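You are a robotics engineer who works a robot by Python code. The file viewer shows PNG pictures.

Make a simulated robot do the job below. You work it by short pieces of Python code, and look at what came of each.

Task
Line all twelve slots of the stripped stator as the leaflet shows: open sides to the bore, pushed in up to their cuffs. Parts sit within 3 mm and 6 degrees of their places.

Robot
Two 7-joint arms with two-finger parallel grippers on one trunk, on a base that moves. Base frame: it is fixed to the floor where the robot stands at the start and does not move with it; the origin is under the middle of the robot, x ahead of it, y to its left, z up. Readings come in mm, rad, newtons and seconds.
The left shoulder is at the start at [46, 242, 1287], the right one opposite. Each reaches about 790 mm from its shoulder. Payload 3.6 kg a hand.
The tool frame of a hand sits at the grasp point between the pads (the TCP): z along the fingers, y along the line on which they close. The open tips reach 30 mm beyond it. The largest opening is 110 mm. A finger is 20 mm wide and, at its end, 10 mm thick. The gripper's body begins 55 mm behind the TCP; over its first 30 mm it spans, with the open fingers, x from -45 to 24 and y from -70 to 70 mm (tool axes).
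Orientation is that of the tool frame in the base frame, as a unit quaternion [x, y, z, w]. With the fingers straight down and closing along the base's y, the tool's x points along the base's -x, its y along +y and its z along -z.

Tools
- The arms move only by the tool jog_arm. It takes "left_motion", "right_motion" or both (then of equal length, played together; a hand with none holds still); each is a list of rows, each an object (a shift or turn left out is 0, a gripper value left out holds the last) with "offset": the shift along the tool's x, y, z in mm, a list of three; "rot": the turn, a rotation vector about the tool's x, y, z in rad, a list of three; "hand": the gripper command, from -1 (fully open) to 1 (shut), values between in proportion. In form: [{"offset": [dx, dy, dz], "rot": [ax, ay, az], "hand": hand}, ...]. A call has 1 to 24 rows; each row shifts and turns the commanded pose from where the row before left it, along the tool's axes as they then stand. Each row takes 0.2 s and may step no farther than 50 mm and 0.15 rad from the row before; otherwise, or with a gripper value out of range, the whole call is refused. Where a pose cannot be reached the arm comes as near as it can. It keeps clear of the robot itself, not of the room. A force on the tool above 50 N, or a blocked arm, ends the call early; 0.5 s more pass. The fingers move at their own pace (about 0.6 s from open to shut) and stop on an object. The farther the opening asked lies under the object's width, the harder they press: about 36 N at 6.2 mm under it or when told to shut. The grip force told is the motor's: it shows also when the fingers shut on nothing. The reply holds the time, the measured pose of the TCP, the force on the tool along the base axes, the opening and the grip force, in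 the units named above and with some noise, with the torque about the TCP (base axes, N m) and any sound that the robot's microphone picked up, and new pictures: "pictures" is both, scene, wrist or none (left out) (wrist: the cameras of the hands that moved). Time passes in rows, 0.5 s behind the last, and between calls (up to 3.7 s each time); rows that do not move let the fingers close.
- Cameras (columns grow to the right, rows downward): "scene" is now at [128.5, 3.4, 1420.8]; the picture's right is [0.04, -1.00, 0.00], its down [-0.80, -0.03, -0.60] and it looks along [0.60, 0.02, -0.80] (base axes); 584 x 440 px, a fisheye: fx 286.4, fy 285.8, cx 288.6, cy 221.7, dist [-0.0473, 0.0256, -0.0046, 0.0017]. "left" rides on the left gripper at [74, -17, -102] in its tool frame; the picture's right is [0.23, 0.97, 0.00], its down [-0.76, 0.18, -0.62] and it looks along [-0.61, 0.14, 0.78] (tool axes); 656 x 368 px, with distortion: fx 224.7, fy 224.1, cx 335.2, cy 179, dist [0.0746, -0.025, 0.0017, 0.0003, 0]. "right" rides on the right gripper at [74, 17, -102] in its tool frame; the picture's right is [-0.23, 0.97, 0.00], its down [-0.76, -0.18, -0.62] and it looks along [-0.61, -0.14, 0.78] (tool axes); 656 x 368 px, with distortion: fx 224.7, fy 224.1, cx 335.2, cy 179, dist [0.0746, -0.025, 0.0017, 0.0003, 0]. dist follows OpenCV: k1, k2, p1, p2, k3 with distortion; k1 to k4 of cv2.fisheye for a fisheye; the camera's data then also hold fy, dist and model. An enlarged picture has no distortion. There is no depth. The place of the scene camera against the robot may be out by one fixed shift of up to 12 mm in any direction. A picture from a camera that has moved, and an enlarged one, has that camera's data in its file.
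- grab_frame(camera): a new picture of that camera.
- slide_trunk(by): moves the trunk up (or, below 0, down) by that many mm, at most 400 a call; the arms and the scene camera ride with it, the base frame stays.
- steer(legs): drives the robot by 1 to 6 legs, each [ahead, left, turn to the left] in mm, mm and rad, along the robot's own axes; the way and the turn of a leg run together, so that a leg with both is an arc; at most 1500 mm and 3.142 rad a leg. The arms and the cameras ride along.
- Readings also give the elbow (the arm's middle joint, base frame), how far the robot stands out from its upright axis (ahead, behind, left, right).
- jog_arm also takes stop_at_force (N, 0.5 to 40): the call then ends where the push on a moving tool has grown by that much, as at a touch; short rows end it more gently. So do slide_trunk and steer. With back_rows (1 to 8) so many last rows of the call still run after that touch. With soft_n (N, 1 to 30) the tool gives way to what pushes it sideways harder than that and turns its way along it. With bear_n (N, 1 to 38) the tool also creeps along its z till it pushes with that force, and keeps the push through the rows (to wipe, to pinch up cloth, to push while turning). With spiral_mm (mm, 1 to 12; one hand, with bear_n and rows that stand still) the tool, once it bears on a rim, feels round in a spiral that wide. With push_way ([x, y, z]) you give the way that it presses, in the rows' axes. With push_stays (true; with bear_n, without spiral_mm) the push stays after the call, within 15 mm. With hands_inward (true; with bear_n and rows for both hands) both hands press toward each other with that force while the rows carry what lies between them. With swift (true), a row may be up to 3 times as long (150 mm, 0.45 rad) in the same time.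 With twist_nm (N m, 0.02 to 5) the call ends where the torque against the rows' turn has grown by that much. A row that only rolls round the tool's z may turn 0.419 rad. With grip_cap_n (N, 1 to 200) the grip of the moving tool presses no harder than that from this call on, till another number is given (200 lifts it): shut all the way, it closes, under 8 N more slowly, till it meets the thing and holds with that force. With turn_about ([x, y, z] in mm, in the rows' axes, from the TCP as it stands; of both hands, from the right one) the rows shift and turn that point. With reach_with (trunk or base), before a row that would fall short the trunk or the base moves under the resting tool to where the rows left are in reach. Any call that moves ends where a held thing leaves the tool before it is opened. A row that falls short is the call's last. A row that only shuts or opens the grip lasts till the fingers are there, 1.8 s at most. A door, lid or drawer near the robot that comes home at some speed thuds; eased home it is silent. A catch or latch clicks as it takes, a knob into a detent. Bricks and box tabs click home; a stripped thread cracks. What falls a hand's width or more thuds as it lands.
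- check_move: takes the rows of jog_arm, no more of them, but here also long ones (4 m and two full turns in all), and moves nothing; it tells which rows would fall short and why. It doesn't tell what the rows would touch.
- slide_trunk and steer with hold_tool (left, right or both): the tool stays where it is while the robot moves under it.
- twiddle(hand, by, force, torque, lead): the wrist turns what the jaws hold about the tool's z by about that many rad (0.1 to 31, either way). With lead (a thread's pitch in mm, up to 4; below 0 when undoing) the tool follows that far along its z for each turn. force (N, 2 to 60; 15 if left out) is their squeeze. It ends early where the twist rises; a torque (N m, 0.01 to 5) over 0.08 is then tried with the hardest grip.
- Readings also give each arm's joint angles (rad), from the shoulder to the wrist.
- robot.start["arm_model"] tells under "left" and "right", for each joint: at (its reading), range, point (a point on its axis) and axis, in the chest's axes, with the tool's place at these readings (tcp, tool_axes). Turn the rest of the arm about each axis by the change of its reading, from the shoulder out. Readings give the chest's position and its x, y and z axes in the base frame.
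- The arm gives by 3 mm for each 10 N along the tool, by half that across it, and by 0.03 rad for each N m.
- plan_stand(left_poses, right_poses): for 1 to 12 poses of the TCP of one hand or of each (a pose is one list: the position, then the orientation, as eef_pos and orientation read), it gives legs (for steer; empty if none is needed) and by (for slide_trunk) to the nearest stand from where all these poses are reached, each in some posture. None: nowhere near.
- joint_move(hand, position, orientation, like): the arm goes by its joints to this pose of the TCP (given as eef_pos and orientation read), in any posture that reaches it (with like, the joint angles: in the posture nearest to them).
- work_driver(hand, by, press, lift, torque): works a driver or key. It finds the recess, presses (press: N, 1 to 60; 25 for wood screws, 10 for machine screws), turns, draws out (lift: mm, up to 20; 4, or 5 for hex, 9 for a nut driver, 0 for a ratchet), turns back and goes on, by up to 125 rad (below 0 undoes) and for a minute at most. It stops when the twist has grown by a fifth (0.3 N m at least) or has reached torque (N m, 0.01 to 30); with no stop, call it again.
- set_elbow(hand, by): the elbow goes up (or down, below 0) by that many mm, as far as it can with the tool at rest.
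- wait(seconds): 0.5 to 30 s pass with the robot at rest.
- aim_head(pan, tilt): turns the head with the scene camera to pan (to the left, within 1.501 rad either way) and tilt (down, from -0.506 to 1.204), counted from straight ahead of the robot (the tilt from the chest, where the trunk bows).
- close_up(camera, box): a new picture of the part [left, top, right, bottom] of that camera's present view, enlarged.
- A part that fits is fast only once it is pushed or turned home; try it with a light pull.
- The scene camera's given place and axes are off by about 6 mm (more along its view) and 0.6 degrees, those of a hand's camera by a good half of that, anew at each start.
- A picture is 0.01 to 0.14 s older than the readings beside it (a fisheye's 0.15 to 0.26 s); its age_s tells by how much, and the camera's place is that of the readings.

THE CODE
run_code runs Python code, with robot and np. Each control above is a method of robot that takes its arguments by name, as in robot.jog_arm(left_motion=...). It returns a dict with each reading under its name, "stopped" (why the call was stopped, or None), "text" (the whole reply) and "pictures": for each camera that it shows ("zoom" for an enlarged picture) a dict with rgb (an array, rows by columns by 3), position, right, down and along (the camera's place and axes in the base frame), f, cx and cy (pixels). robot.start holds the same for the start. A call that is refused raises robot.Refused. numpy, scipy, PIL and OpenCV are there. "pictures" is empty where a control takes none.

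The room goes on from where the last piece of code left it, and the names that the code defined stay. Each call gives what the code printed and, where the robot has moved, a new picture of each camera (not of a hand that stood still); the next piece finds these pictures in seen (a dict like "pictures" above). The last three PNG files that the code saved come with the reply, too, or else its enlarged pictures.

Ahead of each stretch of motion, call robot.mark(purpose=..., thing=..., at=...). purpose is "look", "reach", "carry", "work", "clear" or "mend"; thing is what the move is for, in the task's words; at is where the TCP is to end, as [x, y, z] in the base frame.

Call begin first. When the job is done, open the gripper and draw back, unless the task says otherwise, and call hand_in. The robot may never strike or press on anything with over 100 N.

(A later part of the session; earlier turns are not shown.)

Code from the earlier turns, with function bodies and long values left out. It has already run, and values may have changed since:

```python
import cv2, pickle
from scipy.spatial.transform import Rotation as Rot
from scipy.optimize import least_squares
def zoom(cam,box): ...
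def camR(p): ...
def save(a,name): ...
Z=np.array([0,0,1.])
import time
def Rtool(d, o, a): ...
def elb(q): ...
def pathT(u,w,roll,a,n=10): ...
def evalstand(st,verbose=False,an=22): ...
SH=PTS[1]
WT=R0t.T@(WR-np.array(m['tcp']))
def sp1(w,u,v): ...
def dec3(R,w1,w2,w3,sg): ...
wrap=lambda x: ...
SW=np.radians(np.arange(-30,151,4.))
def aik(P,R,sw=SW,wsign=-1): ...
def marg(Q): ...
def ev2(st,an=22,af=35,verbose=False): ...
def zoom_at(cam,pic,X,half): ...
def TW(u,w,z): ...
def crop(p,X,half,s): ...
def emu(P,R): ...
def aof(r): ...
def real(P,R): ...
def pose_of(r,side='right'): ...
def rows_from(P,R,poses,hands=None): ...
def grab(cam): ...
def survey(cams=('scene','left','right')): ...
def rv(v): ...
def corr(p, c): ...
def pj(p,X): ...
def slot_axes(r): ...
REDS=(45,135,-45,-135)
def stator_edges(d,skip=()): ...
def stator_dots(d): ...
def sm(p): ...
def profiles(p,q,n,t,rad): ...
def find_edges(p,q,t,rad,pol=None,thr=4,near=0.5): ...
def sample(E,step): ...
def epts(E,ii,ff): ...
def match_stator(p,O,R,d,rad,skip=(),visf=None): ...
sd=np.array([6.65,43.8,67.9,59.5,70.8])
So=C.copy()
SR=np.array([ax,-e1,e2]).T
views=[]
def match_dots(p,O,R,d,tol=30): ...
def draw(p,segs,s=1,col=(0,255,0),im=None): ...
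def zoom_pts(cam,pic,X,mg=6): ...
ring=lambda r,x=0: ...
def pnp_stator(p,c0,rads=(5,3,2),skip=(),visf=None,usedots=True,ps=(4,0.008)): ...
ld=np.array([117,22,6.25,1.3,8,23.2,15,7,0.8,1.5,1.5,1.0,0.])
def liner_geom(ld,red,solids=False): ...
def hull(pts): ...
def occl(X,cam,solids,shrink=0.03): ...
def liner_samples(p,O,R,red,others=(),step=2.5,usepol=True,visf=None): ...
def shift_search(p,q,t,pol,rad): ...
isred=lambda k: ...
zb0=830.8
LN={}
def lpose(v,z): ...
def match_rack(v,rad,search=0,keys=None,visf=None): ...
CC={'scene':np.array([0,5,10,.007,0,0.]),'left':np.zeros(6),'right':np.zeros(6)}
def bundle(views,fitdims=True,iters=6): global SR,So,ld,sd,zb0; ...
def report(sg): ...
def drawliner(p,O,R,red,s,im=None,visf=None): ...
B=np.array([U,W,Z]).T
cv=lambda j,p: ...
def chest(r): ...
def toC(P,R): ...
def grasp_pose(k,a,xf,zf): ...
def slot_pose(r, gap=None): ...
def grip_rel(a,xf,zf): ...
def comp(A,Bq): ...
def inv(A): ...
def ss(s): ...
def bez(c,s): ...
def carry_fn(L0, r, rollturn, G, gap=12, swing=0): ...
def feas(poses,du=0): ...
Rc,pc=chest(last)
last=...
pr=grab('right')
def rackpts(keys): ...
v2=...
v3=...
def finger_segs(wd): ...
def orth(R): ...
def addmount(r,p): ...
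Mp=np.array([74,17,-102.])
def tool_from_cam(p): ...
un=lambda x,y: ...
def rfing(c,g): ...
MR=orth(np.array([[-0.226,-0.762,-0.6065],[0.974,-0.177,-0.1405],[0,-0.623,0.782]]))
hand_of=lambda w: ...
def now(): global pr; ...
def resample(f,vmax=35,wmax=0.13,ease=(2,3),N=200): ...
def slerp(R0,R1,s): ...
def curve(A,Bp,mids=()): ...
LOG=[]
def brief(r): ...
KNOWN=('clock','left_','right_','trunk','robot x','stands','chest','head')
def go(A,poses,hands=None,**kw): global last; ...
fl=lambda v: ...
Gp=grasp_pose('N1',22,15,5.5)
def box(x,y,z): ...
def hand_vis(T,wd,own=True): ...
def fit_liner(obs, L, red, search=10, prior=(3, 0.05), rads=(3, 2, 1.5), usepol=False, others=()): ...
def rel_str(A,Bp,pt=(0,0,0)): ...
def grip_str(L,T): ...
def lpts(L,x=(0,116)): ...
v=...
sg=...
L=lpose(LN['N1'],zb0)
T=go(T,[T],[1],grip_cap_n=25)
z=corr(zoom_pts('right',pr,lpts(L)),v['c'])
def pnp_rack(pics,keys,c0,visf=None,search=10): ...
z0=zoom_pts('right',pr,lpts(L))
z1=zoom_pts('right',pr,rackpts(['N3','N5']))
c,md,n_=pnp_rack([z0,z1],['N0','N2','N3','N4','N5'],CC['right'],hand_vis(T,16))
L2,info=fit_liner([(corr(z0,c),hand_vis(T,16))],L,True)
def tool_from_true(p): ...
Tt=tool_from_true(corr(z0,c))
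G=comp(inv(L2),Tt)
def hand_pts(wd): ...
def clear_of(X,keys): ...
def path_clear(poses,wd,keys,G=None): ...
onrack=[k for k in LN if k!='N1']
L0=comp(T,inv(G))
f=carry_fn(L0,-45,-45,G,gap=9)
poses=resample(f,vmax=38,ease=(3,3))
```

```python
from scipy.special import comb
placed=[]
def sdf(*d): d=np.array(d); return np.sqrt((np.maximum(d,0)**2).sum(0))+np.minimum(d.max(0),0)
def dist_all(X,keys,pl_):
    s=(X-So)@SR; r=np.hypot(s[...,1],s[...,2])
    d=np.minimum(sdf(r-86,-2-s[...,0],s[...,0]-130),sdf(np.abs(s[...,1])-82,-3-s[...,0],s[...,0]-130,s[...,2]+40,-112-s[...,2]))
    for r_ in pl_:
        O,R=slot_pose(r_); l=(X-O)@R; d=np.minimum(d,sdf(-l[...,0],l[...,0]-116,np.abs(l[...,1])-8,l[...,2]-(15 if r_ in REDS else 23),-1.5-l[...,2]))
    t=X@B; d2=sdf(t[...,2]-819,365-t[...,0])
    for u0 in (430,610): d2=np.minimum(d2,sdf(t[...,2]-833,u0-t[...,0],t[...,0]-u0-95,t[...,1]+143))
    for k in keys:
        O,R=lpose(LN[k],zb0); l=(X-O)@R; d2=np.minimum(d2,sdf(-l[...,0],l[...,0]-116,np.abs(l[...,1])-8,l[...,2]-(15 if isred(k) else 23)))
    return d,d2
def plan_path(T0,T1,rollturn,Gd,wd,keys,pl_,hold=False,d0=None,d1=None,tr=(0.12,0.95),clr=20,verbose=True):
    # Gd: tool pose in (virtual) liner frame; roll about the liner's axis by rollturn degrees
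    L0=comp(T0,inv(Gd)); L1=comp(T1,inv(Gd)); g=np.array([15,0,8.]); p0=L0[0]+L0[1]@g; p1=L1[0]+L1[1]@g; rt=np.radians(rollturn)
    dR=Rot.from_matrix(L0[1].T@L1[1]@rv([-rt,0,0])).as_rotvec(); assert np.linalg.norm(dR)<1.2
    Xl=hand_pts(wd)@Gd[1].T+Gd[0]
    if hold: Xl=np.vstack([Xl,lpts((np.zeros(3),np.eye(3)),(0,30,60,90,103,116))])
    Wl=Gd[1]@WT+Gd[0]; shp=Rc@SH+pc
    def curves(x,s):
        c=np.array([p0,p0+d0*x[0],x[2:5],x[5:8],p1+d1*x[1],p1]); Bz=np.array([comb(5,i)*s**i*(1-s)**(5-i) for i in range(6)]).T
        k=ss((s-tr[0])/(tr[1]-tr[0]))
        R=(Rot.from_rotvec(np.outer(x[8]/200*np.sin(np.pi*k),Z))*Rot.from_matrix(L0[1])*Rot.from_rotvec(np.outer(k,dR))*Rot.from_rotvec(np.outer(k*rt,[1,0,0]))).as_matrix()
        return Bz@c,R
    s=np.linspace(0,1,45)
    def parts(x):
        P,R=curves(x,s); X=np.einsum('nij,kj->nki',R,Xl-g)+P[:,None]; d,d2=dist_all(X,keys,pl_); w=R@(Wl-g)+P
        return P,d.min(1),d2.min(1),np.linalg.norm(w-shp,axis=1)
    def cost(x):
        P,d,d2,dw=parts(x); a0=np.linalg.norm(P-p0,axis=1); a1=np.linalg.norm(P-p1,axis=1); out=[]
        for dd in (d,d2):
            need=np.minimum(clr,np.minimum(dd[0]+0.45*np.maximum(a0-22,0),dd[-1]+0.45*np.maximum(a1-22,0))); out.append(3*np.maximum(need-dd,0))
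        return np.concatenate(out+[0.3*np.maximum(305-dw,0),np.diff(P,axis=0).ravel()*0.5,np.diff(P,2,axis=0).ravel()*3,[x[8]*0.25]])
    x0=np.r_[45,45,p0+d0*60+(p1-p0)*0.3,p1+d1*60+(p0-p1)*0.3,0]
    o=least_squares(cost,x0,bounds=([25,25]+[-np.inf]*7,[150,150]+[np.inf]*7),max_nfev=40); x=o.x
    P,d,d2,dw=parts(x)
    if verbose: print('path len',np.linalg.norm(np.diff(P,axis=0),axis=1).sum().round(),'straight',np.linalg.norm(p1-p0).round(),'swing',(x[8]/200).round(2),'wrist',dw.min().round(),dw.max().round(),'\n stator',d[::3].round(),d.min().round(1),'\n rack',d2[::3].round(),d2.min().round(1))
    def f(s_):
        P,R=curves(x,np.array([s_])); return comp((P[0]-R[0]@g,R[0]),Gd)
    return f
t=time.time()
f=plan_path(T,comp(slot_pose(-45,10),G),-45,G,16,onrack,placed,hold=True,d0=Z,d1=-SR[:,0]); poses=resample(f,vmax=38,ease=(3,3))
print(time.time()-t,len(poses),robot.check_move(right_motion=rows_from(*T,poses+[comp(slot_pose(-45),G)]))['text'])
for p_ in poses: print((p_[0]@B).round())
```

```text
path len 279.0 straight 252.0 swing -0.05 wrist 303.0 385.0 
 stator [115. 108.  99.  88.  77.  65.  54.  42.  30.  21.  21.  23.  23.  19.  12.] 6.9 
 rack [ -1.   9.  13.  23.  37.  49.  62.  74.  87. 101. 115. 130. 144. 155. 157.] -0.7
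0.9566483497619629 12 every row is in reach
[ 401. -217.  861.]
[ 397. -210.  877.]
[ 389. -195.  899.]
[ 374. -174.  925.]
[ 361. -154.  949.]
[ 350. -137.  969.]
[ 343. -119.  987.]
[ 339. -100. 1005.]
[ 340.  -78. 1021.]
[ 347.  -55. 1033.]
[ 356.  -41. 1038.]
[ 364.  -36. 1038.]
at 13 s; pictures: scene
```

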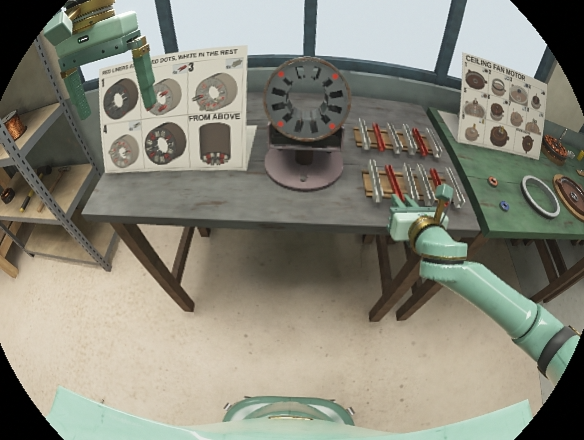

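```python
def plan_path(T0,T1,rollturn,Gd,wd,keys,pl_,hold=False,d0=None,d1=None,tr=(0.12,0.95),clr=20,verbose=True,m0=75,m1=35):
    L0=comp(T0,inv(Gd)); L1=comp(T1,inv(Gd)); g=np.array([15,0,8.]); p0=L0[0]+L0[1]@g; p1=L1[0]+L1[1]@g; rt=np.radians(rollturn)
    dR=Rot.from_matrix(L0[1].T@L1[1]@rv([-rt,0,0])).as_rotvec(); assert np.linalg.norm(dR)<1.2
    Xl=hand_pts(wd)@Gd[1].T+Gd[0]
    if hold: Xl=np.vstack([Xl,lpts((np.zeros(3),np.eye(3)),(0,30,60,90,103,116))])
    Wl=Gd[1]@WT+Gd[0]; shp=Rc@SH+pc
    def curves(x,s):
        c=np.array([p0,p0+d0*x[0],x[2:5],x[5:8],p1+d1*x[1],p1]); Bz=np.array([comb(5,i)*s**i*(1-s)**(5-i) for i in range(6)]).T
        k=ss((s-tr[0])/(tr[1]-tr[0]))
        R=(Rot.from_rotvec(np.outer(x[8]/200*np.sin(np.pi*k),Z))*Rot.from_matrix(L0[1])*Rot.from_rotvec(np.outer(k,dR))*Rot.from_rotvec(np.outer(k*rt,[1,0,0]))).as_matrix()
        return Bz@c,R
    s=np.linspace(0,1,45)
    def parts(x):
        P,R=curves(x,s); X=np.einsum('nij,kj->nki',R,Xl-g)+P[:,None]; d,d2=dist_all(X,keys,pl_); w=R@(Wl-g)+P
        return P,d.min(1),d2.min(1),np.linalg.norm(w-shp,axis=1)
    def cost(x):
        P,d,d2,dw=parts(x); a0=np.linalg.norm(P-p0,axis=1); a1=np.linalg.norm(P-p1,axis=1); out=[]
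        for dd in (d,d2):
            need=np.minimum(clr,np.minimum(dd[0]+0.45*np.maximum(a0-22,0),dd[-1]+0.45*np.maximum(a1-22,0))); out.append(3*np.maximum(need-dd,0))
        return np.concatenate(out+[0.3*np.maximum(305-dw,0),np.diff(P,axis=0).ravel()*0.5,np.diff(P,2,axis=0).ravel()*3,[x[8]*0.25]])
    x0=np.r_[m0+5,m1+5,p0+d0*60+(p1-p0)*0.3,p1+d1*60+(p0-p1)*0.3,0]
    o=least_squares(cost,x0,bounds=([m0,m1]+[-np.inf]*7,[170,170]+[np.inf]*7),max_nfev=40); x=o.x
    P,d,d2,dw=parts(x)
    if verbose: print('path len',np.linalg.norm(np.diff(P,axis=0),axis=1).sum().round(),'straight',np.linalg.norm(p1-p0).round(),'swing',(x[8]/200).round(2),'wrist',dw.min().round(),dw.max().round(),'\n stator',d[::3].round(),d.min().round(1),'\n rack',d2[::3].round(),d2.min().round(1))
    def f(s_):
        P,R=curves(x,np.array([s_])); return comp((P[0]-R[0]@g,R[0]),Gd)
    return f
f=plan_path(T,comp(slot_pose(-45,10),G),-45,G,16,onrack,placed,hold=True,d0=Z,d1=-SR[:,0]); poses=resample(f,vmax=38,ease=(3,3))
ck=robot.check_move(right_motion=rows_from(*T,poses+[comp(slot_pose(-45),G)]))['text']; print(len(poses),ck); assert ck.startswith('every')
robot.mark(purpose='carry',thing='red liner',at=fl(poses[-1][0]))
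T=go(T,poses)
```

```text
path len 285.0 straight 252.0 swing -0.05 wrist 303.0 385.0 
 stator [115. 107.  98.  87.  75.  63.  51.  39.  27.  20.  23.  25.  25.  22.  14.] 6.9 
 rack [ -1.  11.  21.  35.  49.  60.  72.  83.  95. 108. 121. 135. 148. 157. 158.] -0.7
13 every row is in reach
t=16.0 stop=None F=[-0.1 -0.5 -0.8] w=15.5 g=21.9 q=[0.826, -0.216, -0.745, 1.944, 0.497, -2.672, -2.253]
    ["right joints allow a turn about the tool's z of: [0.698, -0.873]"]
   err [ 0.3 -0.2 -1.2] [ 2.2 -1.7 -8.9] read-cam [0.5 0.6 1.5] [ 0.9 -1.4  1.6]
at 16 s; pictures: scene, right
```

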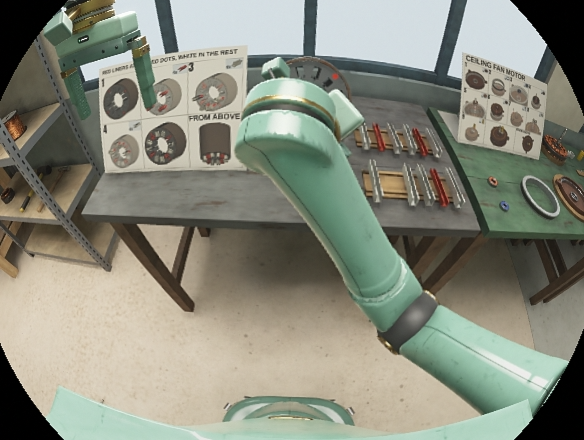

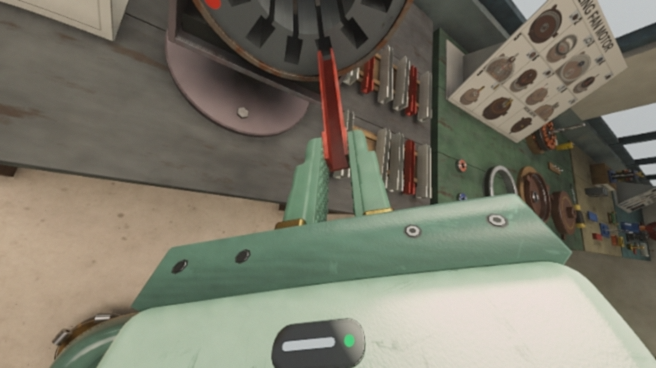

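```python
def full_vis(T,wd,own,L=None,red=False):
    hv=hand_vis(T,wd,own)
    def vf(p,X,withL=True):
        v=hv(p,X)
        obs=[PLP.get(r,slot_pose(r))+(r in REDS,) for r in placed]+([L+(red,)] if L is not None else [])
        for O,R,rd_ in obs: v&=~occl((X-O)@R,R.T@(p['position']-O),[BOXM[rd_]])
        if not own: v&=LEFTV(p,X)
        return v
    return vf
PLP={}
BOXM={r:box((-1,117),(-9,9),(-2.5,16 if r else 24)) for r in (True,False)}
LEFTV=hand_vis(pose_of(last,'left'),110)
leftTrue=corr(v3['pics'][0],v3['c']); sceneTrue=corr(v2['pics'][0],v2['c'])
def setpose(p,ref):
    q=dict(p)
    for k in ('position','right','down','along'): q[k]=ref[k]
    return q
def pnp2(pics,c0,visf,ps,search=8):
    c=np.array(c0,float); E,N,ID=stator_edges(sd)
    for p in pics: sm(p)
    for it,rad in enumerate((3,2,1.5)):
        D_=[]
        for p0 in pics:
            p=corr(p0,c); ii,ff=sample(E,1.5); Xs=epts(E,ii,ff); X=Xs@SR.T+So; q=pj(p,X); h,w=p['rgb'].shape[:2]
            k=visf(p,X)&(q[:,0]>6)&(q[:,0]<w-7)&(q[:,1]>6)&(q[:,1]<h-7)&((X-p['position'])@p['along']>0); ii,X,q=ii[k],X[k],q[k]
            if len(ii)<15: continue
            t=pj(p,X+(E[ii,1]-E[ii,0])@SR.T*0.01)-q; t/=np.linalg.norm(t,axis=1)[:,None]
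            nn=pj(p,X+N[ii]@SR.T*0.1)-q; pol=np.sign(-t[:,1]*nn[:,0]+t[:,0]*nn[:,1])
            if it==0: q=q+shift_search(p,q,t,pol,search)[0]
            e,n,ok,b=find_edges(p,q,t,rad,pol,thr=4); D_.append((p0,X[ok],e[ok],n[ok],len(ii)))
        f=lambda c: np.concatenate([((pj(corr(p0,c),X)-e)*n).sum(1) for p0,X,e,n,_ in D_]+[(c-c0)[:3]/ps[0]*0.5,(c-c0)[3:]/ps[1]*0.5])
        o=least_squares(f,c,x_scale=[1,1,1,.002,.002,.002],loss='soft_l1',f_scale=0.5); c=o.x
    return c,(int((np.abs(o.fun[:-6])<0.7).sum()),sum(d[4] for d in D_))
sc6=np.array([1,1,1,1e3,1e3,1e3])
def measure(r,G,show=True):
    global MEAS
    red=r in REDS; T=now(); L=comp(T,inv(G)); O,R=slot_pose(r,0)
    near=np.array([[116,y,z] for y in (-55,55) for z in (0,40)])@R.T+O
    zr_=[zoom_pts('right',pr,near,2),zoom_pts('right',pr,lpts(L,(0,50)),4),zoom_pts('right',pr,lpts(L,(50,125)),4)]
    cr,ir=pnp2([zr_[0],zr_[2]],CC['right'],full_vis(T,16,True,L,red),(0.8,0.002),search=14); Tt=tool_from_true(corr(zr_[0],cr)); L=comp(Tt,inv(G))
    pl=grab('left'); zl_=[setpose(z,leftTrue) for z in (zoom_pts('left',pl,ring(72)@SR.T+So,2),zoom_pts('left',pl,lpts(L,(15,125)),4))]
    cl,il=pnp2(zl_,np.zeros(6),full_vis(Tt,16,False,L,red),(0.5,0.001))
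    fv=lambda own:(lambda p,X,f=full_vis(Tt,16,own): f(p,X)&((X-So)@SR[:,0]<-0.5))
    oR=[(corr(z,cr),fv(True)) for z in zr_[1:]]; oL=[(corr(zl_[1],cl),fv(False))]
    Lr,i1=fit_liner(oR,L,red); Lb,i2=fit_liner(oR+oL,Lr,red,search=6)
    H=ld[6] if red else ld[5]; tip=(ld[0],0,H/2)
    print('pnp R',((cr-CC['right'])*sc6).round(1),ir,'L',(cl*sc6).round(1),il)
    print('pred ',rel_str((O,R),L,tip)); print('right',rel_str((O,R),Lr,tip),i1); print('both ',rel_str((O,R),Lb,tip),i2); print(grip_str(Lb,Tt))
    if show: save(np.vstack([drawliner(p,*Lb,red,1.5,visf=vf) for p,vf in (oR[1],oL[0])]),'m.png')
    MEAS=dict(zr=zr_,cr=cr,zl=zl_,cl=cl,T=T)
    return Lb,Tt
Lm,Tt=measure(-45,G)
```

```text
pnp R [ 0.2 -0.3 -0.4  0.3  1.3 -0.8] (214, 281) L [-0.1  0.1  0.1 -0.1  0.1  0.3] (215, 254)
pred  d=[-9.27 -0.67 -0.98] rot(deg)=[ 0.2   0.23 -0.38]
right d=[-9.4  -0.84 -1.02] rot(deg)=[ 0.13  0.42 -0.42] [(81, 92), (84, 94)]
both  d=[-9.31 -0.85 -1.01] rot(deg)=[ 0.02  0.37 -0.43] [(83, 92), (84, 94), (91, 97)]
fingertip in liner [14.45 -0.13  6.32] rpy [-0.26 22.29 -0.02]
at 16 s; pictures: m.png
```

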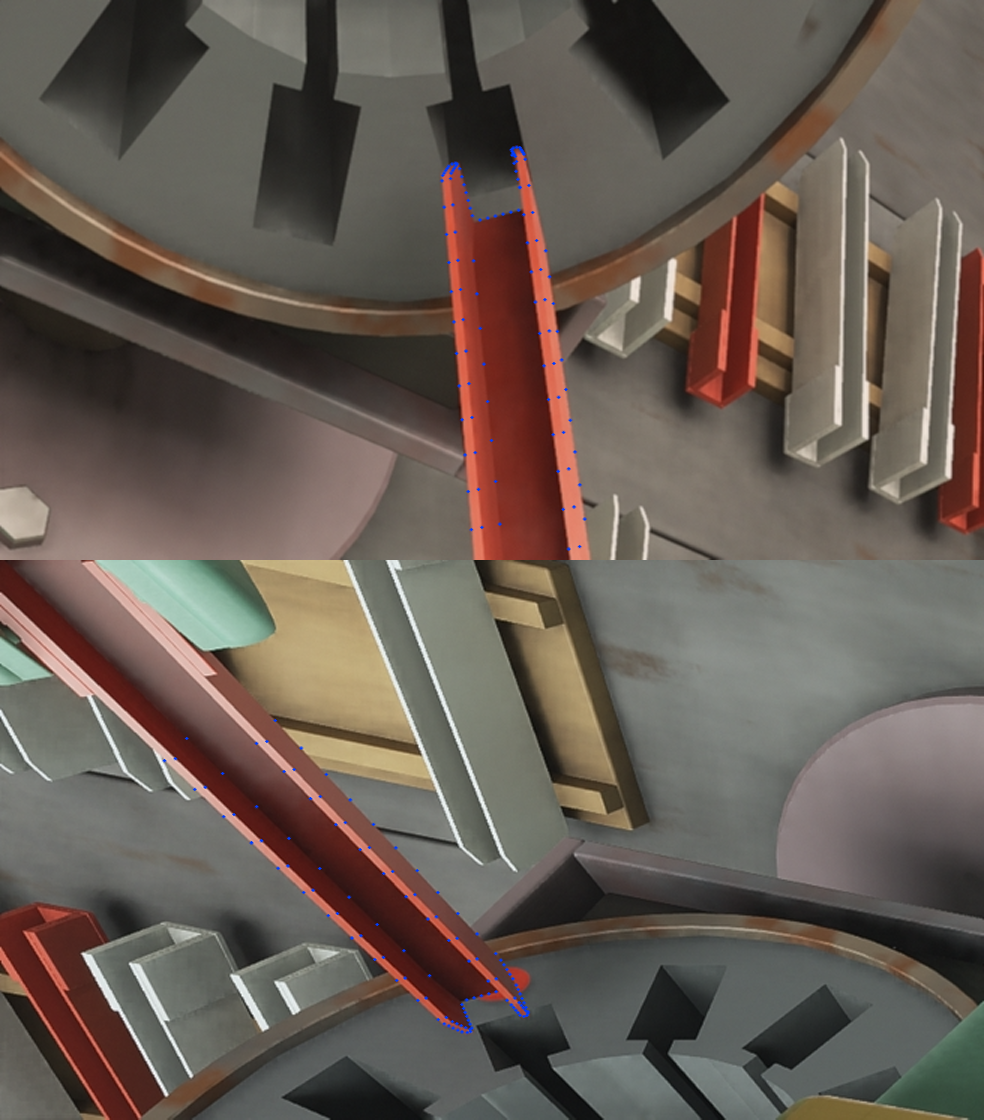

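```python
def slot_target(r,gap,dz=0,dy=0):
    O,R=slot_pose(r,gap); return O+R[:,2]*dz+R[:,1]*dy,R
G=comp(inv(Lm),Tt)
poses=[comp(slot_target(-45,g,0.7),G) for g in (6,2.5)]
robot.mark(purpose='carry',thing='red liner',at=fl(comp(slot_pose(-45),G)[0]))
T=go(Tt,poses,stop_at_force=5)
Lm,Tt=measure(-45,G)
```

```text
t=16.8 stop=None F=[-0.8 -0.6  0.2] w=15.5 g=21.5 q=[0.841, -0.201, -0.747, 1.925, 0.51, -2.646, -2.258]
    ["right joints allow a turn about the tool's z of: [0.873, -1.047]"]
   err [-0.1 -0.9  0. ] [-2.1 -0.4 -0.6] read-cam [ 0.8  1.8 -0.4] [-0.6  0.1  1. ]
pnp R [-0.9 -0.4 -1.  -0.8  0.  -1.1] (215, 279) L [0.1 0.1 0.1 0.1 0.3 0.1] (195, 232)
pred  d=[-2.77  0.07  1.05] rot(deg)=[-0.13  0.07 -0.  ]
right d=[-2.86  0.04  1.15] rot(deg)=[-0.01  0.08 -0.03] [(83, 92), (86, 93)]
both  d=[-2.64  0.06  1.02] rot(deg)=[-0.13  0.   -0.04] [(82, 92), (86, 93), (93, 94)]
fingertip in liner [14.32 -0.17  6.47] rpy [-0.26 22.36  0.01]
at 17 s; pictures: scene, right, m.png
```

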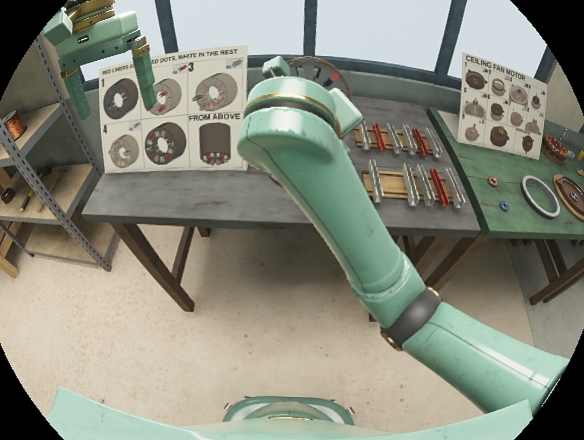

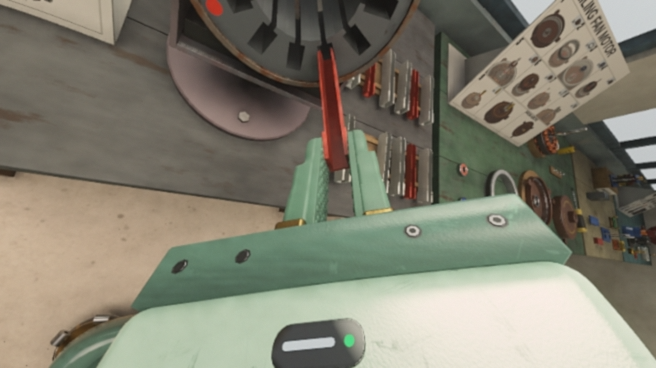

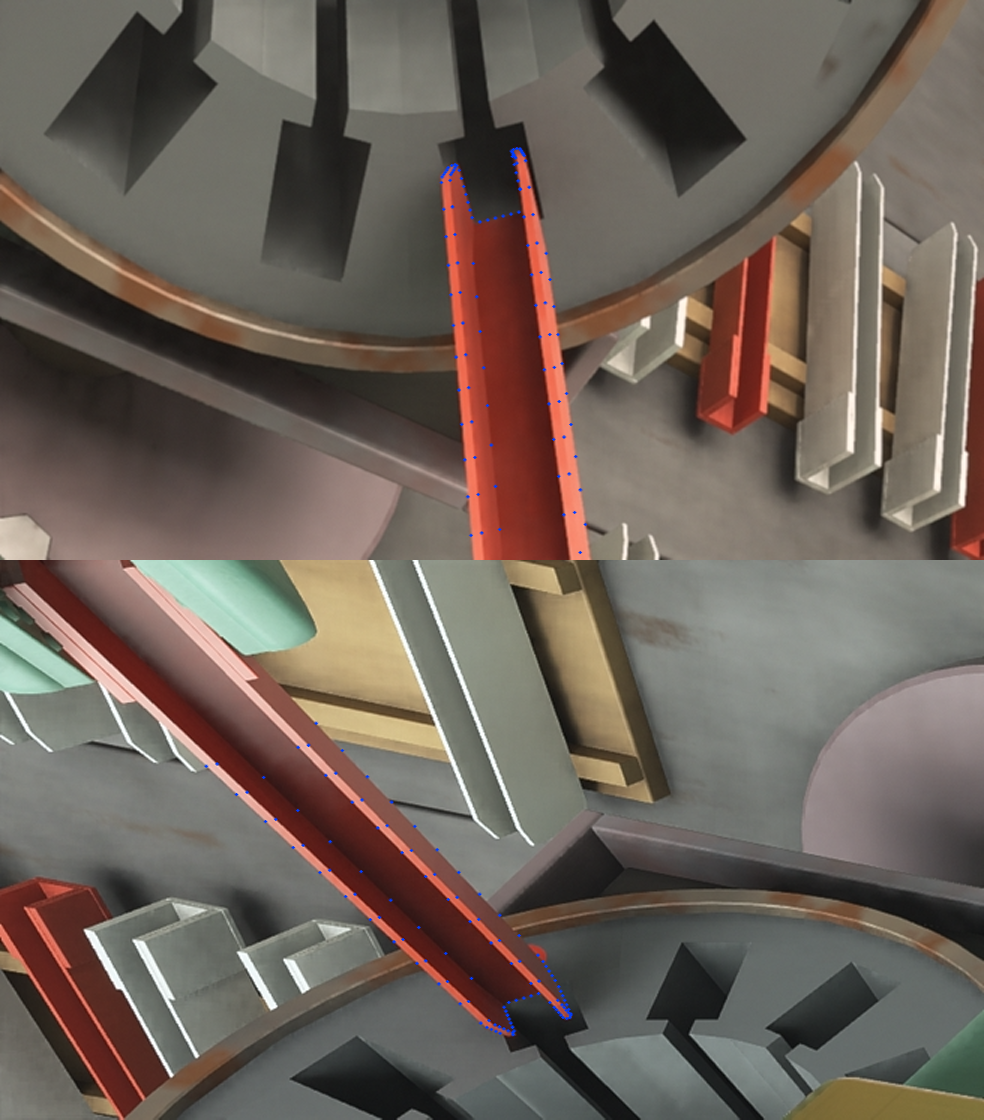

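```python
G=comp(inv(Lm),Tt); HOME=-(ld[0]-ld[1])
poses=[comp(slot_target(-45,g,dz),G) for g,dz in ((0,0.7),(-3,0.5),(-8,0),(-30,0),(-60,0),(HOME+5,0),(HOME+2,0),(HOME,0),(HOME-1.5,0))]
robot.mark(purpose='work',thing='push red liner into its slot',at=fl(comp(slot_pose(-45),G)[0]))
T=go(Tt,poses,stop_at_force=8)
print(rel_str(slot_pose(-45),comp(T,inv(G))),np.array(last['right_force'])@slot_pose(-45)[1],last['right_wrist_torque'])
z=zoom_pts('right',pr,lpts(comp(T,inv(G)),(-5,40)),15); pl=grab('left'); z=zoom_pts('left',pl,lpts(comp(T,inv(G)),(-5,40)),15)
```

```text
t=21.5 stop=None F=[-3.4 -2.4  3.4] w=15.5 g=21.5 q=[1.056, -0.045, -0.836, 1.578, 0.531, -2.22, -2.281]
    ["right joints allow a turn about the tool's z of: [1.92, -1.222]"]
   err [-2.4 -0.1 -0.4] [ 4.7 -2.7  6. ] read-cam [ 1.5 -0.8 -0.1] [-0.8  0.7  0.2]
d=[-0.5   0.86 -0.79] rot(deg)=[ 0.14 -0.4   0.19] [-4.99  -1.883  0.662] [-0.04, -0.01, -0.08]
at 22 s; pictures: scene, right, 167_zoom.png, 169_zoom.png
```

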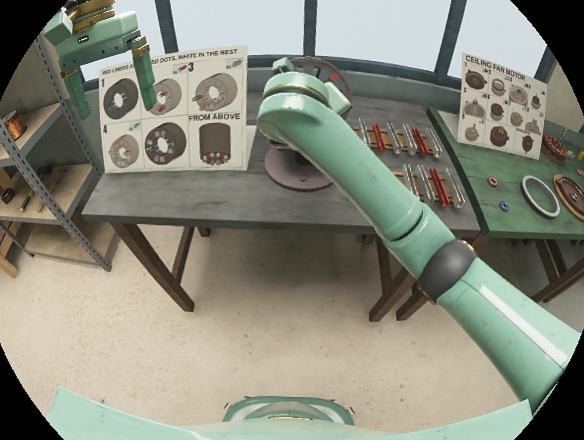

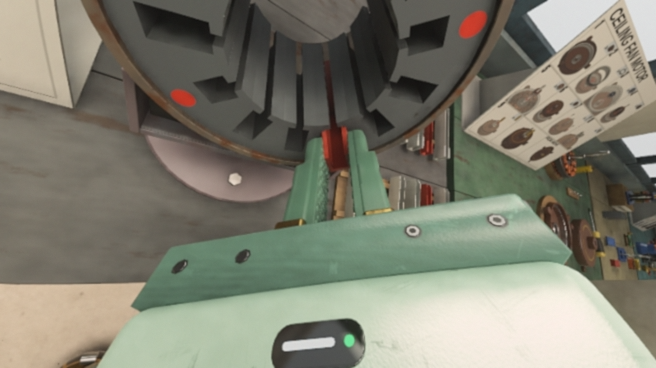

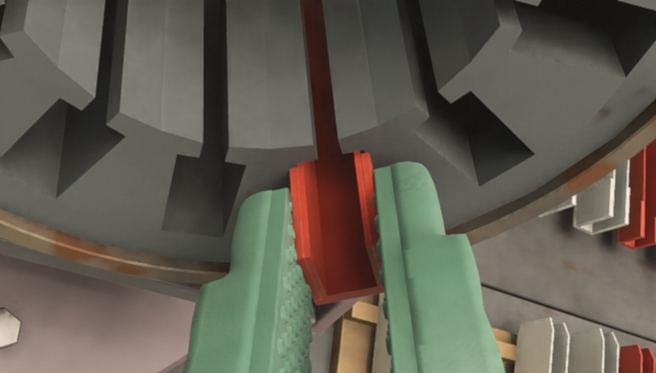

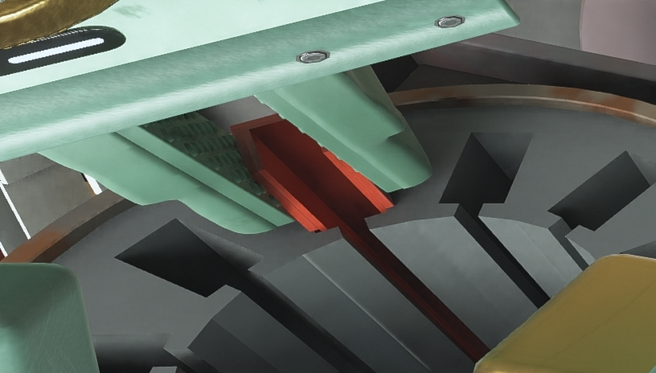

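```python
def check_depth(r,Lg=None,wd=16,useR=True,show=True,T=None):
    red=r in REDS; T=T or now(); L=Lg or slot_pose(r); obs=[]; was=r in placed
    if was: placed.remove(r)
    try:
        fv=lambda own:(lambda p,X,f=full_vis(T,wd,own): f(p,X)&((X-So)@SR[:,0]<0.5))
        xin=float(-(L[0]-So)@SR[:,0]); inf=[]
        if useR:
            zr_=[zoom_pts('right',pr,np.array([[22,y,z] for y in (-70,70) for z in (0,60)])@slot_pose(r)[1].T+slot_pose(r)[0],2),zoom_pts('right',pr,lpts(L,(0,xin)),8)]
            cr,ir=pnp2(zr_[:1],CC['right'],full_vis(T,wd,True,L,red),(0.8,0.002),search=12); T=tool_from_true(corr(zr_[0],cr)); obs.append((corr(zr_[1],cr),fv(True))); inf.append((((cr-CC['right'])*sc6).round(1),ir))
        for cam,ref in (('left',leftTrue),('scene',sceneTrue)):
            if fv(False)(ref,lpts(L,(0,10,20))).mean()<0.3: continue
            p=setpose(grab(cam),ref); zz=[setpose(z,ref) for z in (zoom_pts(cam,p,ring(72)@SR.T+So,2),zoom_pts(cam,p,lpts(L,(0,xin)),10))]
            cl,il=pnp2(zz[:1],np.zeros(6),full_vis(T,wd,False,L,red),(0.5,0.001)); obs.append((corr(zz[1],cl),fv(False))); inf.append((cam,il))
        Lb,i2=fit_liner(obs,L,red,search=8,prior=(3,0.01))
        print('slot',r,rel_str(slot_pose(r),Lb,(11,0,7)),i2,inf)
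        if show:
            ims=[drawliner(p,*Lb,red,1,visf=vf) for p,vf in obs]; ims=[cv2.resize(i,(int(i.shape[1]*373/i.shape[0]),373)) for i in ims]; save(np.hstack(ims),'d.png')
    finally:
        if was: placed.append(r)
    return Lb,T
Lb,Tt=check_depth(-45)
XF={'N':15,'F':13}
def gparams(k):
    if k[0]=='N': return (22,15,5.5 if isred(k) else 8)
    return (45,11.5,5.5) if isred(k) else (33,14,6)
def pregrasp(k):
    Gp=grasp_pose(k,*gparams(k)); d=Z*0.85-lpose(LN[k],zb0)[1][:,0]*0.527; return (Gp[0]+d*36,Gp[1]),d,Gp
k='N4'; Tp,d,Gp=pregrasp(k)
f=plan_path(Tt,Tp,45,G,23,onrack,placed+[-45],d0=-SR[:,0],d1=d,m0=95,m1=35,tr=(0.18,0.95)); poses=resample(f,vmax=42,ease=(3,3))
print(len(poses),robot.check_move(right_motion=rows_from(*Tt,poses+[Gp]))['text'])
G4=grip_rel(*gparams(k))
for rt in (-135,225):
    f2=plan_path(Gp,comp(slot_pose(-135,8),G4),rt,G4,16,[j for j in onrack if j!=k],[-45],hold=True,d0=Z,d1=-SR[:,0])
    print(rt,robot.check_move(right_motion=rows_from(*Tt,[f(s) for s in (0.25,0.5,0.75,1)]+[Gp]+[f2(s) for s in np.linspace(0,1,17)[1:]]+[comp(slot_pose(-135),G4)]))['text'])
```

```text
slot -45 d=[-0.5   0.41  0.01] rot(deg)=[0.17 0.22 0.01] [(41, 47)] [(array([ 0.1, -1. , -0.2, -2.9,  1.4, -0.7]), (207, 248))]
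path len 354.0 straight 321.0 swing 0.0 wrist 316.0 463.0 
 stator [  1.   8.  22.  38.  51.  56.  68.  86. 106. 128. 151. 171. 189. 203. 211.] 1.2 
 rack [144. 152. 152. 137. 119. 101.  86.  76.  69.  65.  51.  42.  35.  25.  18.] 14.3
13 every row is in reach
path len 406.0 straight 383.0 swing -0.01 wrist 304.0 392.0 
 stator [202. 196. 187. 176. 162. 148. 121.  96.  70.  45.  24.  20.  22.  19.  13.] 5.9 
 rack [ -2.  11.  21.  42.  60.  77.  95. 113. 126. 142. 160. 177. 194. 201. 200.] -1.9
-135 every row is in reach
path len 407.0 straight 383.0 swing -0.01 wrist 298.0 392.0 
 stator [202. 195. 183. 177. 161. 138. 112.  89.  62.  37.  21.  21.  23.  21.  13.] 5.9 
 rack [ -2.   9.  17.  35.  49.  62.  86.  97.  97. 109. 135. 159. 178. 194. 200.] -1.9
225 every row is in reach
at 22 s; pictures: scene, d.png
```

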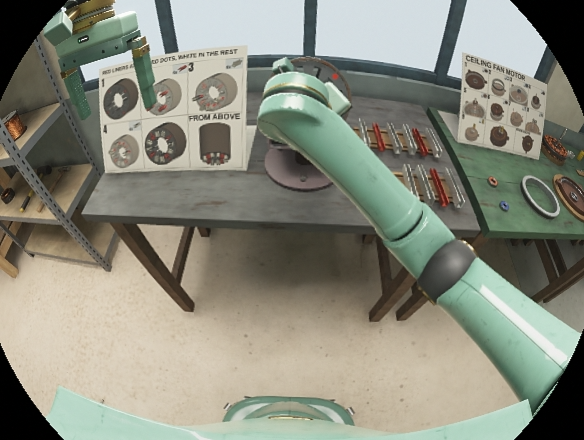

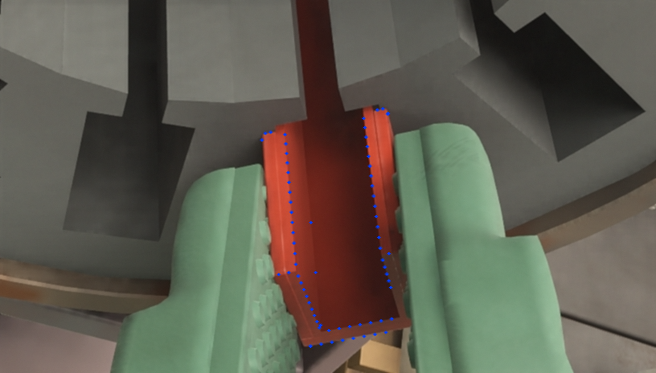

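```python
A_=SR[:,0]
robot.mark(purpose='work',thing='press red liner home and try it with a light pull',at=fl(Tt[0]))
T=go(Tt,[(Tt[0]+A_*d_,Tt[1]) for d_ in (1.5,3,3,3)]); print(np.array(last['right_force'])@slot_pose(-45)[1])
Lb,Tt=check_depth(-45,show=False)
T=go(Tt,[(Tt[0]+A_*d_,Tt[1]) for d_ in (-3,-5.7,-5.7,-5.7)]); print(np.array(last['right_force'])@slot_pose(-45)[1])
Lb,Tt=check_depth(-45)
```

```text
t=22.4 stop=None F=[-9.8 -7.7  2.1] w=15.5 g=21.4 q=[1.058, -0.047, -0.836, 1.571, 0.531, -2.218, -2.283]
    ["right joints allow a turn about the tool's z of: [1.92, -1.222]"]
   err [-3.3  0.   0.8] [ 1.4 -1.1  0.4] read-cam [ 1.5 -0.8 -0.1] [-1.1  1.8  2. ]
[-12.033  -0.749  -3.793]
slot -45 d=[-0.46  0.4   0.03] rot(deg)=[0.19 0.3  0.07] [(41, 47)] [(array([ 0.1, -1. , -0.2, -3. ,  0.9, -0.8]), (208, 248))]
t=23.3 stop=None F=[ 1.  -2.1  1.3] w=15.5 g=21.4 q=[1.054, -0.049, -0.833, 1.581, 0.531, -2.229, -2.281]
    ["right joints allow a turn about the tool's z of: [1.92, -1.222]"]
   err [ 4.6  0.2 -1.9] [ 1.8 -3.1  1.2] read-cam [ 1.6 -0.7 -0.2] [-1.5  2.2  2. ]
[-0.361 -2.529 -0.756]
slot -45 d=[-0.6   0.41  0.29] rot(deg)=[0.19 0.32 0.05] [(41, 51)] [(array([ 0.1, -1.1,  0. , -3.7,  1.1, -0.8]), (207, 247))]
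at 23 s; pictures: scene, d.png
```

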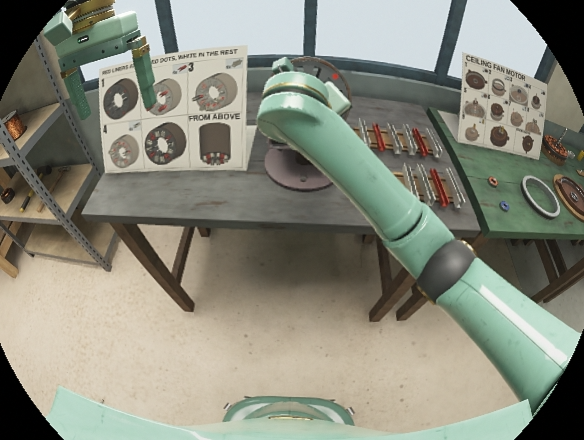

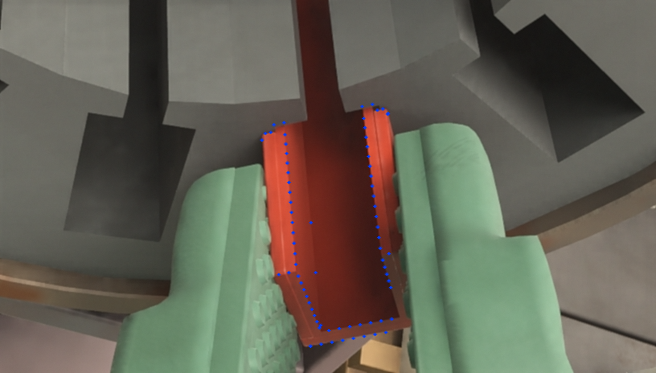

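```python
T=go(Tt,[(Tt[0]+A_*d_,Tt[1]) for d_ in (-1.5,-1.5,-1.5)]); print(np.array(last['right_force'])@slot_pose(-45)[1])
Lb,Tt=check_depth(-45)
```

```text
t=24.0 stop=None F=[ 1.3 -1.4  2.1] w=15.5 g=21.4 q=[1.049, -0.045, -0.834, 1.59, 0.531, -2.231, -2.279]
    ["right joints allow a turn about the tool's z of: [1.92, -1.222]"]
   err [-0.5 -2.  -0.8] [ 1.6 -3.9  1.3] read-cam [1.2 1.7 1.7] [-1.8 -0.5 -1.5]
[-0.116 -2.823  0.28 ]
slot -45 d=[-1.23  0.58  0.19] rot(deg)=[ 1.58 -0.07 -0.02] [(29, 52)] [(array([-1.3, -0.9, -1.1, -0.4,  0.7, -1. ]), (206, 254))]
at 24 s; pictures: scene, d.png
```

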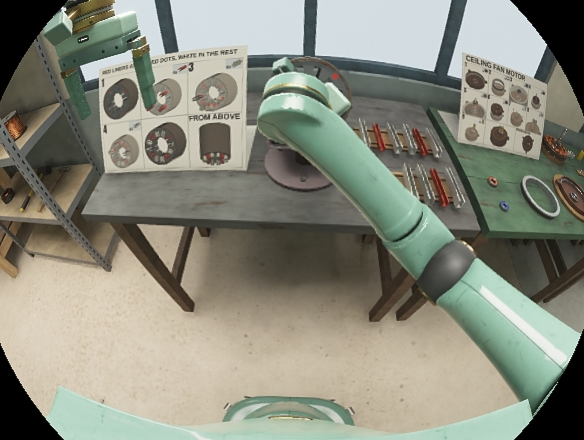

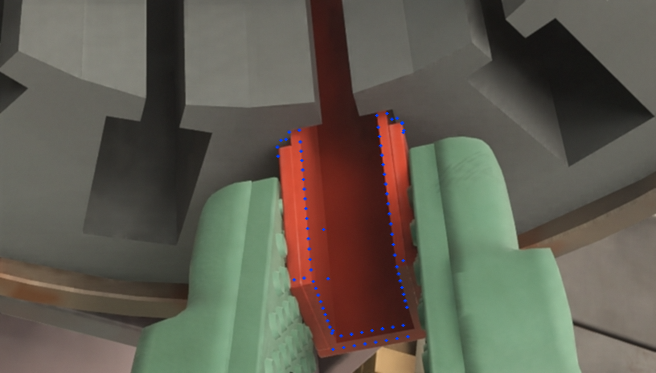

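```python
robot.mark(purpose='work',thing='push red liner home',at=fl(Tt[0]+A_*2))
Th=(Tt[0]+A_*3.2-slot_pose(-45)[1][:,1]*0.4,Tt[1])
T=go(Tt,[(Tt[0]+A_*1.8,Tt[1]),Th]); print(np.array(last['right_force'])@slot_pose(-45)[1])
Lb,Tt=check_depth(-45,show=False)
assert abs(comp(inv(slot_pose(-45)),Lb)[0][0])<0.9
placed.append(-45)
def leave_and_reach(Tt,rt,G,k,open_first=True,w=23):
    Tp,d,Gp=pregrasp(k)
    f=plan_path(Tt,Tp,-rt,G,w,onrack,placed,d0=-SR[:,0],d1=d,m0=95 if open_first else 50,m1=35,tr=(0.18 if open_first else 0.1,0.95)); poses=resample(f,vmax=42,wmax=0.14,ease=(3,3))
    sub=poses[::-1][::2][::-1] if len(poses)>22 else poses
    ck=robot.check_move(right_motion=rows_from(*Tt,sub+[Gp]))['text']; print(len(poses),ck); assert ck.startswith('every')
    if open_first:
        robot.mark(purpose='clear',thing='liner in its slot',at=fl(Tt[0])); go(Tt,[Tt],[hand_of(w)]); assert last['right_width']>19
    robot.mark(purpose='reach',thing=('red' if isred(k) else 'white')+' liner',at=fl(Gp[0]))
    return golong(Tt,poses,[None]*2+[hand_of(w)]*(len(poses)-2))
def golong(A,poses,hands=None):
    while poses:
        n=min(24,len(poses)); T=go(A,poses[:n],hands[:n] if hands else None); assert last['stopped'] is None
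        A=poses[n-1]; poses=poses[n:]; hands=hands[n:] if hands else None
    return T
T=leave_and_reach(Tt,-45,G,'N4')
def locate(k,wd=23,show=False):
    T=now(); L=lpose(LN[k],zb0); nb=[j for j in onrack if j[0]==k[0]]
    z0=zoom_pts('right',pr,lpts(L)); c,md,n_=pnp_rack([z0],nb,CC['right'],hand_vis(T,wd),search=14); Tt=tool_from_true(corr(z0,c))
    print('locate',k,((c-CC['right'])*sc6).round(1),md,n_,grip_str(L,Tt))
    if show: save(drawliner(corr(z0,c),*L,isred(k),1,visf=hand_vis(Tt,wd)),'l.png')
    return Tt
Tt=locate('N4',show=True)
```

```text
t=24.7 stop=None F=[-3.3 -2.2  2.6] w=15.5 g=21.6 q=[1.054, -0.047, -0.834, 1.578, 0.531, -2.224, -2.281]
    ["right joints allow a turn about the tool's z of: [1.92, -1.222]"]
   err [-2.3  0.6  0.6] [ 0.2  1.2 -1.4] read-cam [2.  0.4 0.8] [-2.   1.9  0.2]
[-4.555 -1.291  0.274]
slot -45 d=[-0.47  0.37  0.05] rot(deg)=[0.2  0.34 0.06] [(39, 47)] [(array([ 0.2, -0.9,  0.3, -2.3, -0.1, -0.8]), (211, 247))]
path len 354.0 straight 321.0 swing 0.0 wrist 316.0 463.0 
 stator [  1.   8.  22.  38.  51.  56.  68.  86. 106. 128. 151. 171. 189. 203. 211.] 1.3 
 rack [145. 152. 152. 137. 119. 101.  86.  76.  69.  65.  51.  42.  35.  25.  18.] 14.3
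13 every row is in reach
t=26.4 stop=None F=[ 0.2  0.5 -0.3] w=23.3 g=0.1 q=[1.054, -0.047, -0.834, 1.58, 0.531, -2.225, -2.281]
    ["right joints allow a turn about the tool's z of: [1.92, -1.222]"]
   err [-0.4  0.6 -0.3] [ 0.  -2.8  1.3] read-cam [1.9 0.3 0.8] [-1.7  2.3 -0.5]
t=29.4 stop=None F=[ 1.  -0.2  0.1] w=23.3 g=0.1 q=[0.187, 0.894, -0.344, 2.056, 0.176, -0.853, -1.937]
    ["right joints allow a turn about the tool's z of: [2.793, -1.745]"]
   err [ 2.4  0.6 -0.1] [5.6 2.  3.2] read-cam [-0.5 -0.   2.1] [-1.  -1.7  2.4]
locate N4 [ 0.1  1.7 -1.8  2.7  0.5 -1.1] 0.12 489 fingertip in liner [-3.65  0.53 36.92] rpy [ 0.27 21.96  0.29]
at 29 s; pictures: scene, right, l.png
```

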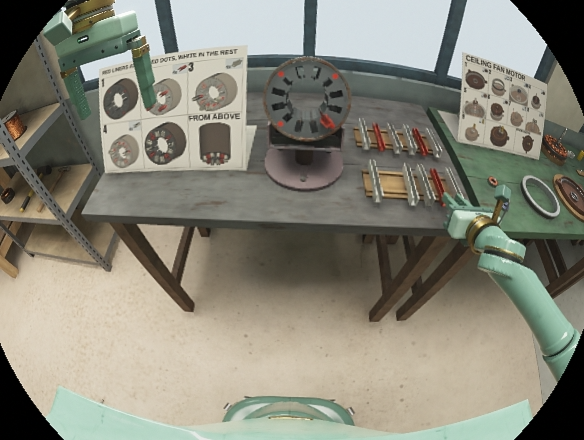

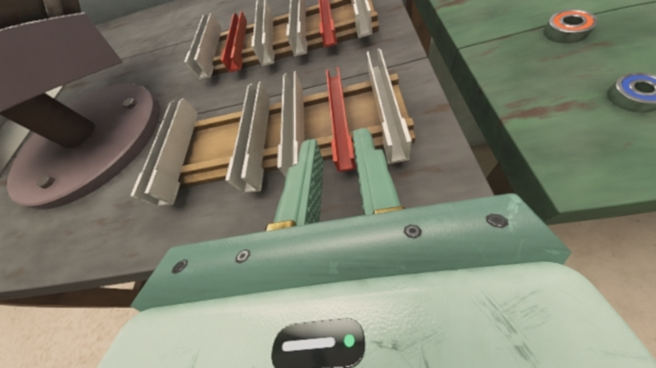

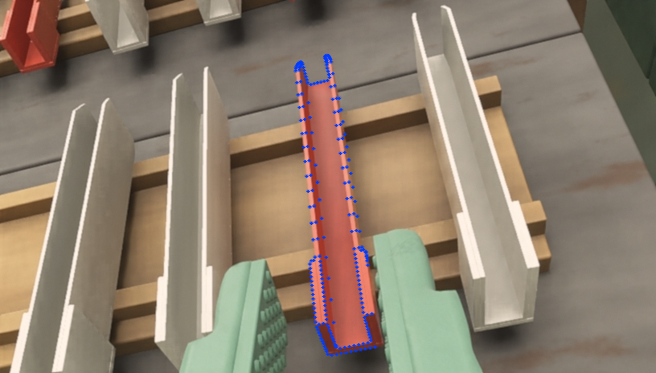

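```python
def axial_search(obs,L,red,rng_):
    best=(-1,0)
    for dx in np.arange(rng_[0],rng_[1],0.3):
        Lq=(L[0]+L[1][:,0]*dx,L[1]); tot=0
        for p,vf in obs:
            sm(p); ii,ff,q,t,pol=liner_samples(p,*Lq,red,usepol=False,visf=vf)
            if len(ii)<5: continue
            e,n,ok,b=find_edges(p,q,t,2.0,None,thr=3,near=1.0); E=liner_geom(ld,red)[0]; cross=np.abs(E[ii,1,0]-E[ii,0,0])<0.1
            tot+=(np.sqrt(b)*ok*cross*np.exp(-((e-q)**2).sum(1)/8)).sum()
        if tot>best[0]: best=(tot,dx)
    return (L[0]+L[1][:,0]*best[1],L[1])
def check_depth(r,Lg=None,wd=16,useR=True,show=True,T=None,rng_=(-5,1.5)):
    red=r in REDS; T=T or now(); L=Lg or slot_pose(r); obs=[]; was=r in placed
    if was: placed.remove(r)
    try:
        fv=lambda own:(lambda p,X,f=full_vis(T,wd,own): f(p,X)&((X-So)@SR[:,0]<0.5))
        xin=float(-(L[0]-So)@SR[:,0]); inf=[]
        if useR:
            zr_=[zoom_pts('right',pr,np.array([[22,y,z] for y in (-70,70) for z in (0,60)])@slot_pose(r)[1].T+slot_pose(r)[0],2),zoom_pts('right',pr,lpts(L,(0,xin)),8)]
            cr,ir=pnp2(zr_[:1],CC['right'],full_vis(T,wd,True,L,red),(0.8,0.002),search=14); T=tool_from_true(corr(zr_[0],cr)); sm(zr_[1]); obs.append((corr(zr_[1],cr),fv(True))); inf.append((((cr-CC['right'])*sc6).round(1),ir))
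        for cam,ref in (('left',leftTrue),('scene',sceneTrue)):
            if fv(False)(ref,lpts(L,(0,10,20))).mean()<0.3: continue
            p=setpose(grab(cam),ref); zz=[setpose(z,ref) for z in (zoom_pts(cam,p,ring(72)@SR.T+So,2),zoom_pts(cam,p,lpts(L,(0,xin)),10))]
            try: cl,il=pnp2(zz[:1],np.zeros(6),full_vis(T,wd,False,L,red),(0.3,0.0006),search=2)
            except Exception as e_: cl,il=np.zeros(6),None
            sm(zz[1]); obs.append((corr(zz[1],cl),fv(False))); inf.append((cam,il))
        Lb,i2=fit_liner(obs,axial_search(obs,L,red,rng_),red,search=0,prior=(1,0.01),rads=(4,2.5,1.5))
        print('slot',r,rel_str(slot_pose(r),Lb,(11,0,7)),i2,inf)
        if show:
            ims=[drawliner(p,*Lb,red,1,visf=vf) for p,vf in obs]; ims=[cv2.resize(i,(int(i.shape[1]*373/i.shape[0]),373)) for i in ims]; save(np.hstack(ims),'d.png')
    finally:
        if was: placed.append(r)
    return Lb,T
check_depth(-45,useR=False,wd=23)
def pick(k,Tt):
    Gp=grasp_pose(k,*gparams(k)); poses=resample(curve(Tt,Gp),vmax=18,ease=(1,2))
    robot.mark(purpose='reach',thing=('red' if isred(k) else 'white')+' liner',at=fl(Gp[0]))
    T=go(Tt,poses+[Gp],[None]*len(poses)+[1],grip_cap_n=25); assert last['stopped'] is None and 14.5<last['right_width']<16.5
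    onrack.remove(k); L=lpose(LN[k],zb0); G0=grip_rel(*gparams(k)); Lp=comp(T,inv(G0))
    obs=[(corr(zoom_pts('right',pr,lpts(Lp,x),4),CC['right']),hand_vis(T,16)) for x in ((0,50),(50,120))]
    L2,info=fit_liner(obs,Lp,isred(k),prior=(1.5,0.01),search=12); print(info,grip_str(L2,T))
    save(np.hstack([drawliner(p,*L2,isred(k),1,visf=vf) for p,vf in obs]),'g.png')
    G=comp(inv(L2),T); return comp(L,G),G
Tt,G=pick('N4',Tt)
def try_carry(Tt,G,r,rt,gap=8,**kw):
    f=plan_path(Tt,comp(slot_target(r,gap,0.7),G),rt,G,16,onrack,placed,hold=True,d0=Z,d1=-SR[:,0],**kw); poses=resample(f,vmax=40,wmax=0.145,ease=(3,3))
    sub=poses[::-1][::2][::-1] if len(poses)>22 else poses
    ck=robot.check_move(right_motion=rows_from(*Tt,sub+[comp(slot_pose(r),G)]))['text']; print(rt,len(poses),ck); return poses,ck
for rt in (-135,225): try_carry(Tt,G,-135,rt)
Q=aik(*toC(*comp(slot_pose(-135,8),G)))
for i in range(6,40,3): print(np.degrees(SW[i]).round(),Q[i],marg(Q)[i].round(2))
```

```text
slot -45 d=[-2.71  0.2   0.08] rot(deg)=[ 0.45 -0.12  0.06] [(23, 94), (80, 101)] [('left', (104, 125)), ('scene', (336, 433))]
t=31.6 stop=None F=[-1.   0.3  1.4] w=15.4 g=23.1 q=[0.243, 0.82, -0.4, 1.913, 0.089, -0.766, -1.965]
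    ["right joints allow a turn about the tool's z of: [2.967, -2.443]"]
   err [ 1.4 -0.2  0.6] [-6.   1.4 -1.3] read-cam [ 1.8 -0.7  0.3] [-0.4 -2.3 -2.9]
[(85, 92), (90, 93)] fingertip in liner [15.82 -0.29  4.97] rpy [-0.78 21.91 -1.2 ]
path len 406.0 straight 384.0 swing 0.0 wrist 305.0 393.0 
 stator [200. 194. 184. 172. 159. 145. 119.  93.  68.  45.  24.  20.  22.  19.  13.] 5.9 
 rack [ -2.   9.  20.  42.  60.  78.  96. 112. 125. 142. 160. 177. 194. 199. 198.] -1.9
-135 22 every row is in reach
path len 406.0 straight 384.0 swing -0.02 wrist 298.0 393.0 
 stator [200. 193. 181. 174. 163. 143. 120.  98.  72.  48.  27.  20.  22.  20.  13.] 5.9 
 rack [ -2.   8.  16.  34.  47.  60.  81.  95.  96. 106. 132. 156. 175. 192. 198.] -1.9
225 32 every row is in reach
-6.0 [ 0.438 -0.465 -0.584  1.991 -0.778 -1.305  1.566] -0.06
6.0 [ 0.545 -0.327 -0.666  1.991 -0.632 -1.508  1.727] 0.07
18.0 [ 0.66  -0.199 -0.759  1.991 -0.465 -1.711  1.906] 0.2
30.0 [ 0.784 -0.082 -0.865  1.991 -0.274 -1.912  2.108] 0.32
42.0 [ 0.919  0.02  -0.985  1.991 -0.055 -2.11   2.336] 0.42
54.0 [ 1.066  0.104 -1.117  1.991  0.197 -2.304  2.597] 0.41
66.0 [ 1.225  0.167 -1.262  1.991  0.482 -2.488  2.889] 0.11
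78.0 [ 1.393  0.206 -1.417  1.991  0.787 -2.652 -3.082] -0.08
90.0 [ 1.565  0.219 -1.577  1.991  1.08  -2.77  -2.783] 0.09
102.0 [ 1.738  0.204 -1.737  1.991  1.295 -2.79  -2.561] 0.07
114.0 [ 1.905  0.163 -1.891  1.991  1.406 -2.699 -2.443] 0.16
126.0 [ 2.063  0.098 -2.035  1.991  1.458 -2.546 -2.385] 0.32
at 32 s; pictures: scene, right, d.png, g.png
```

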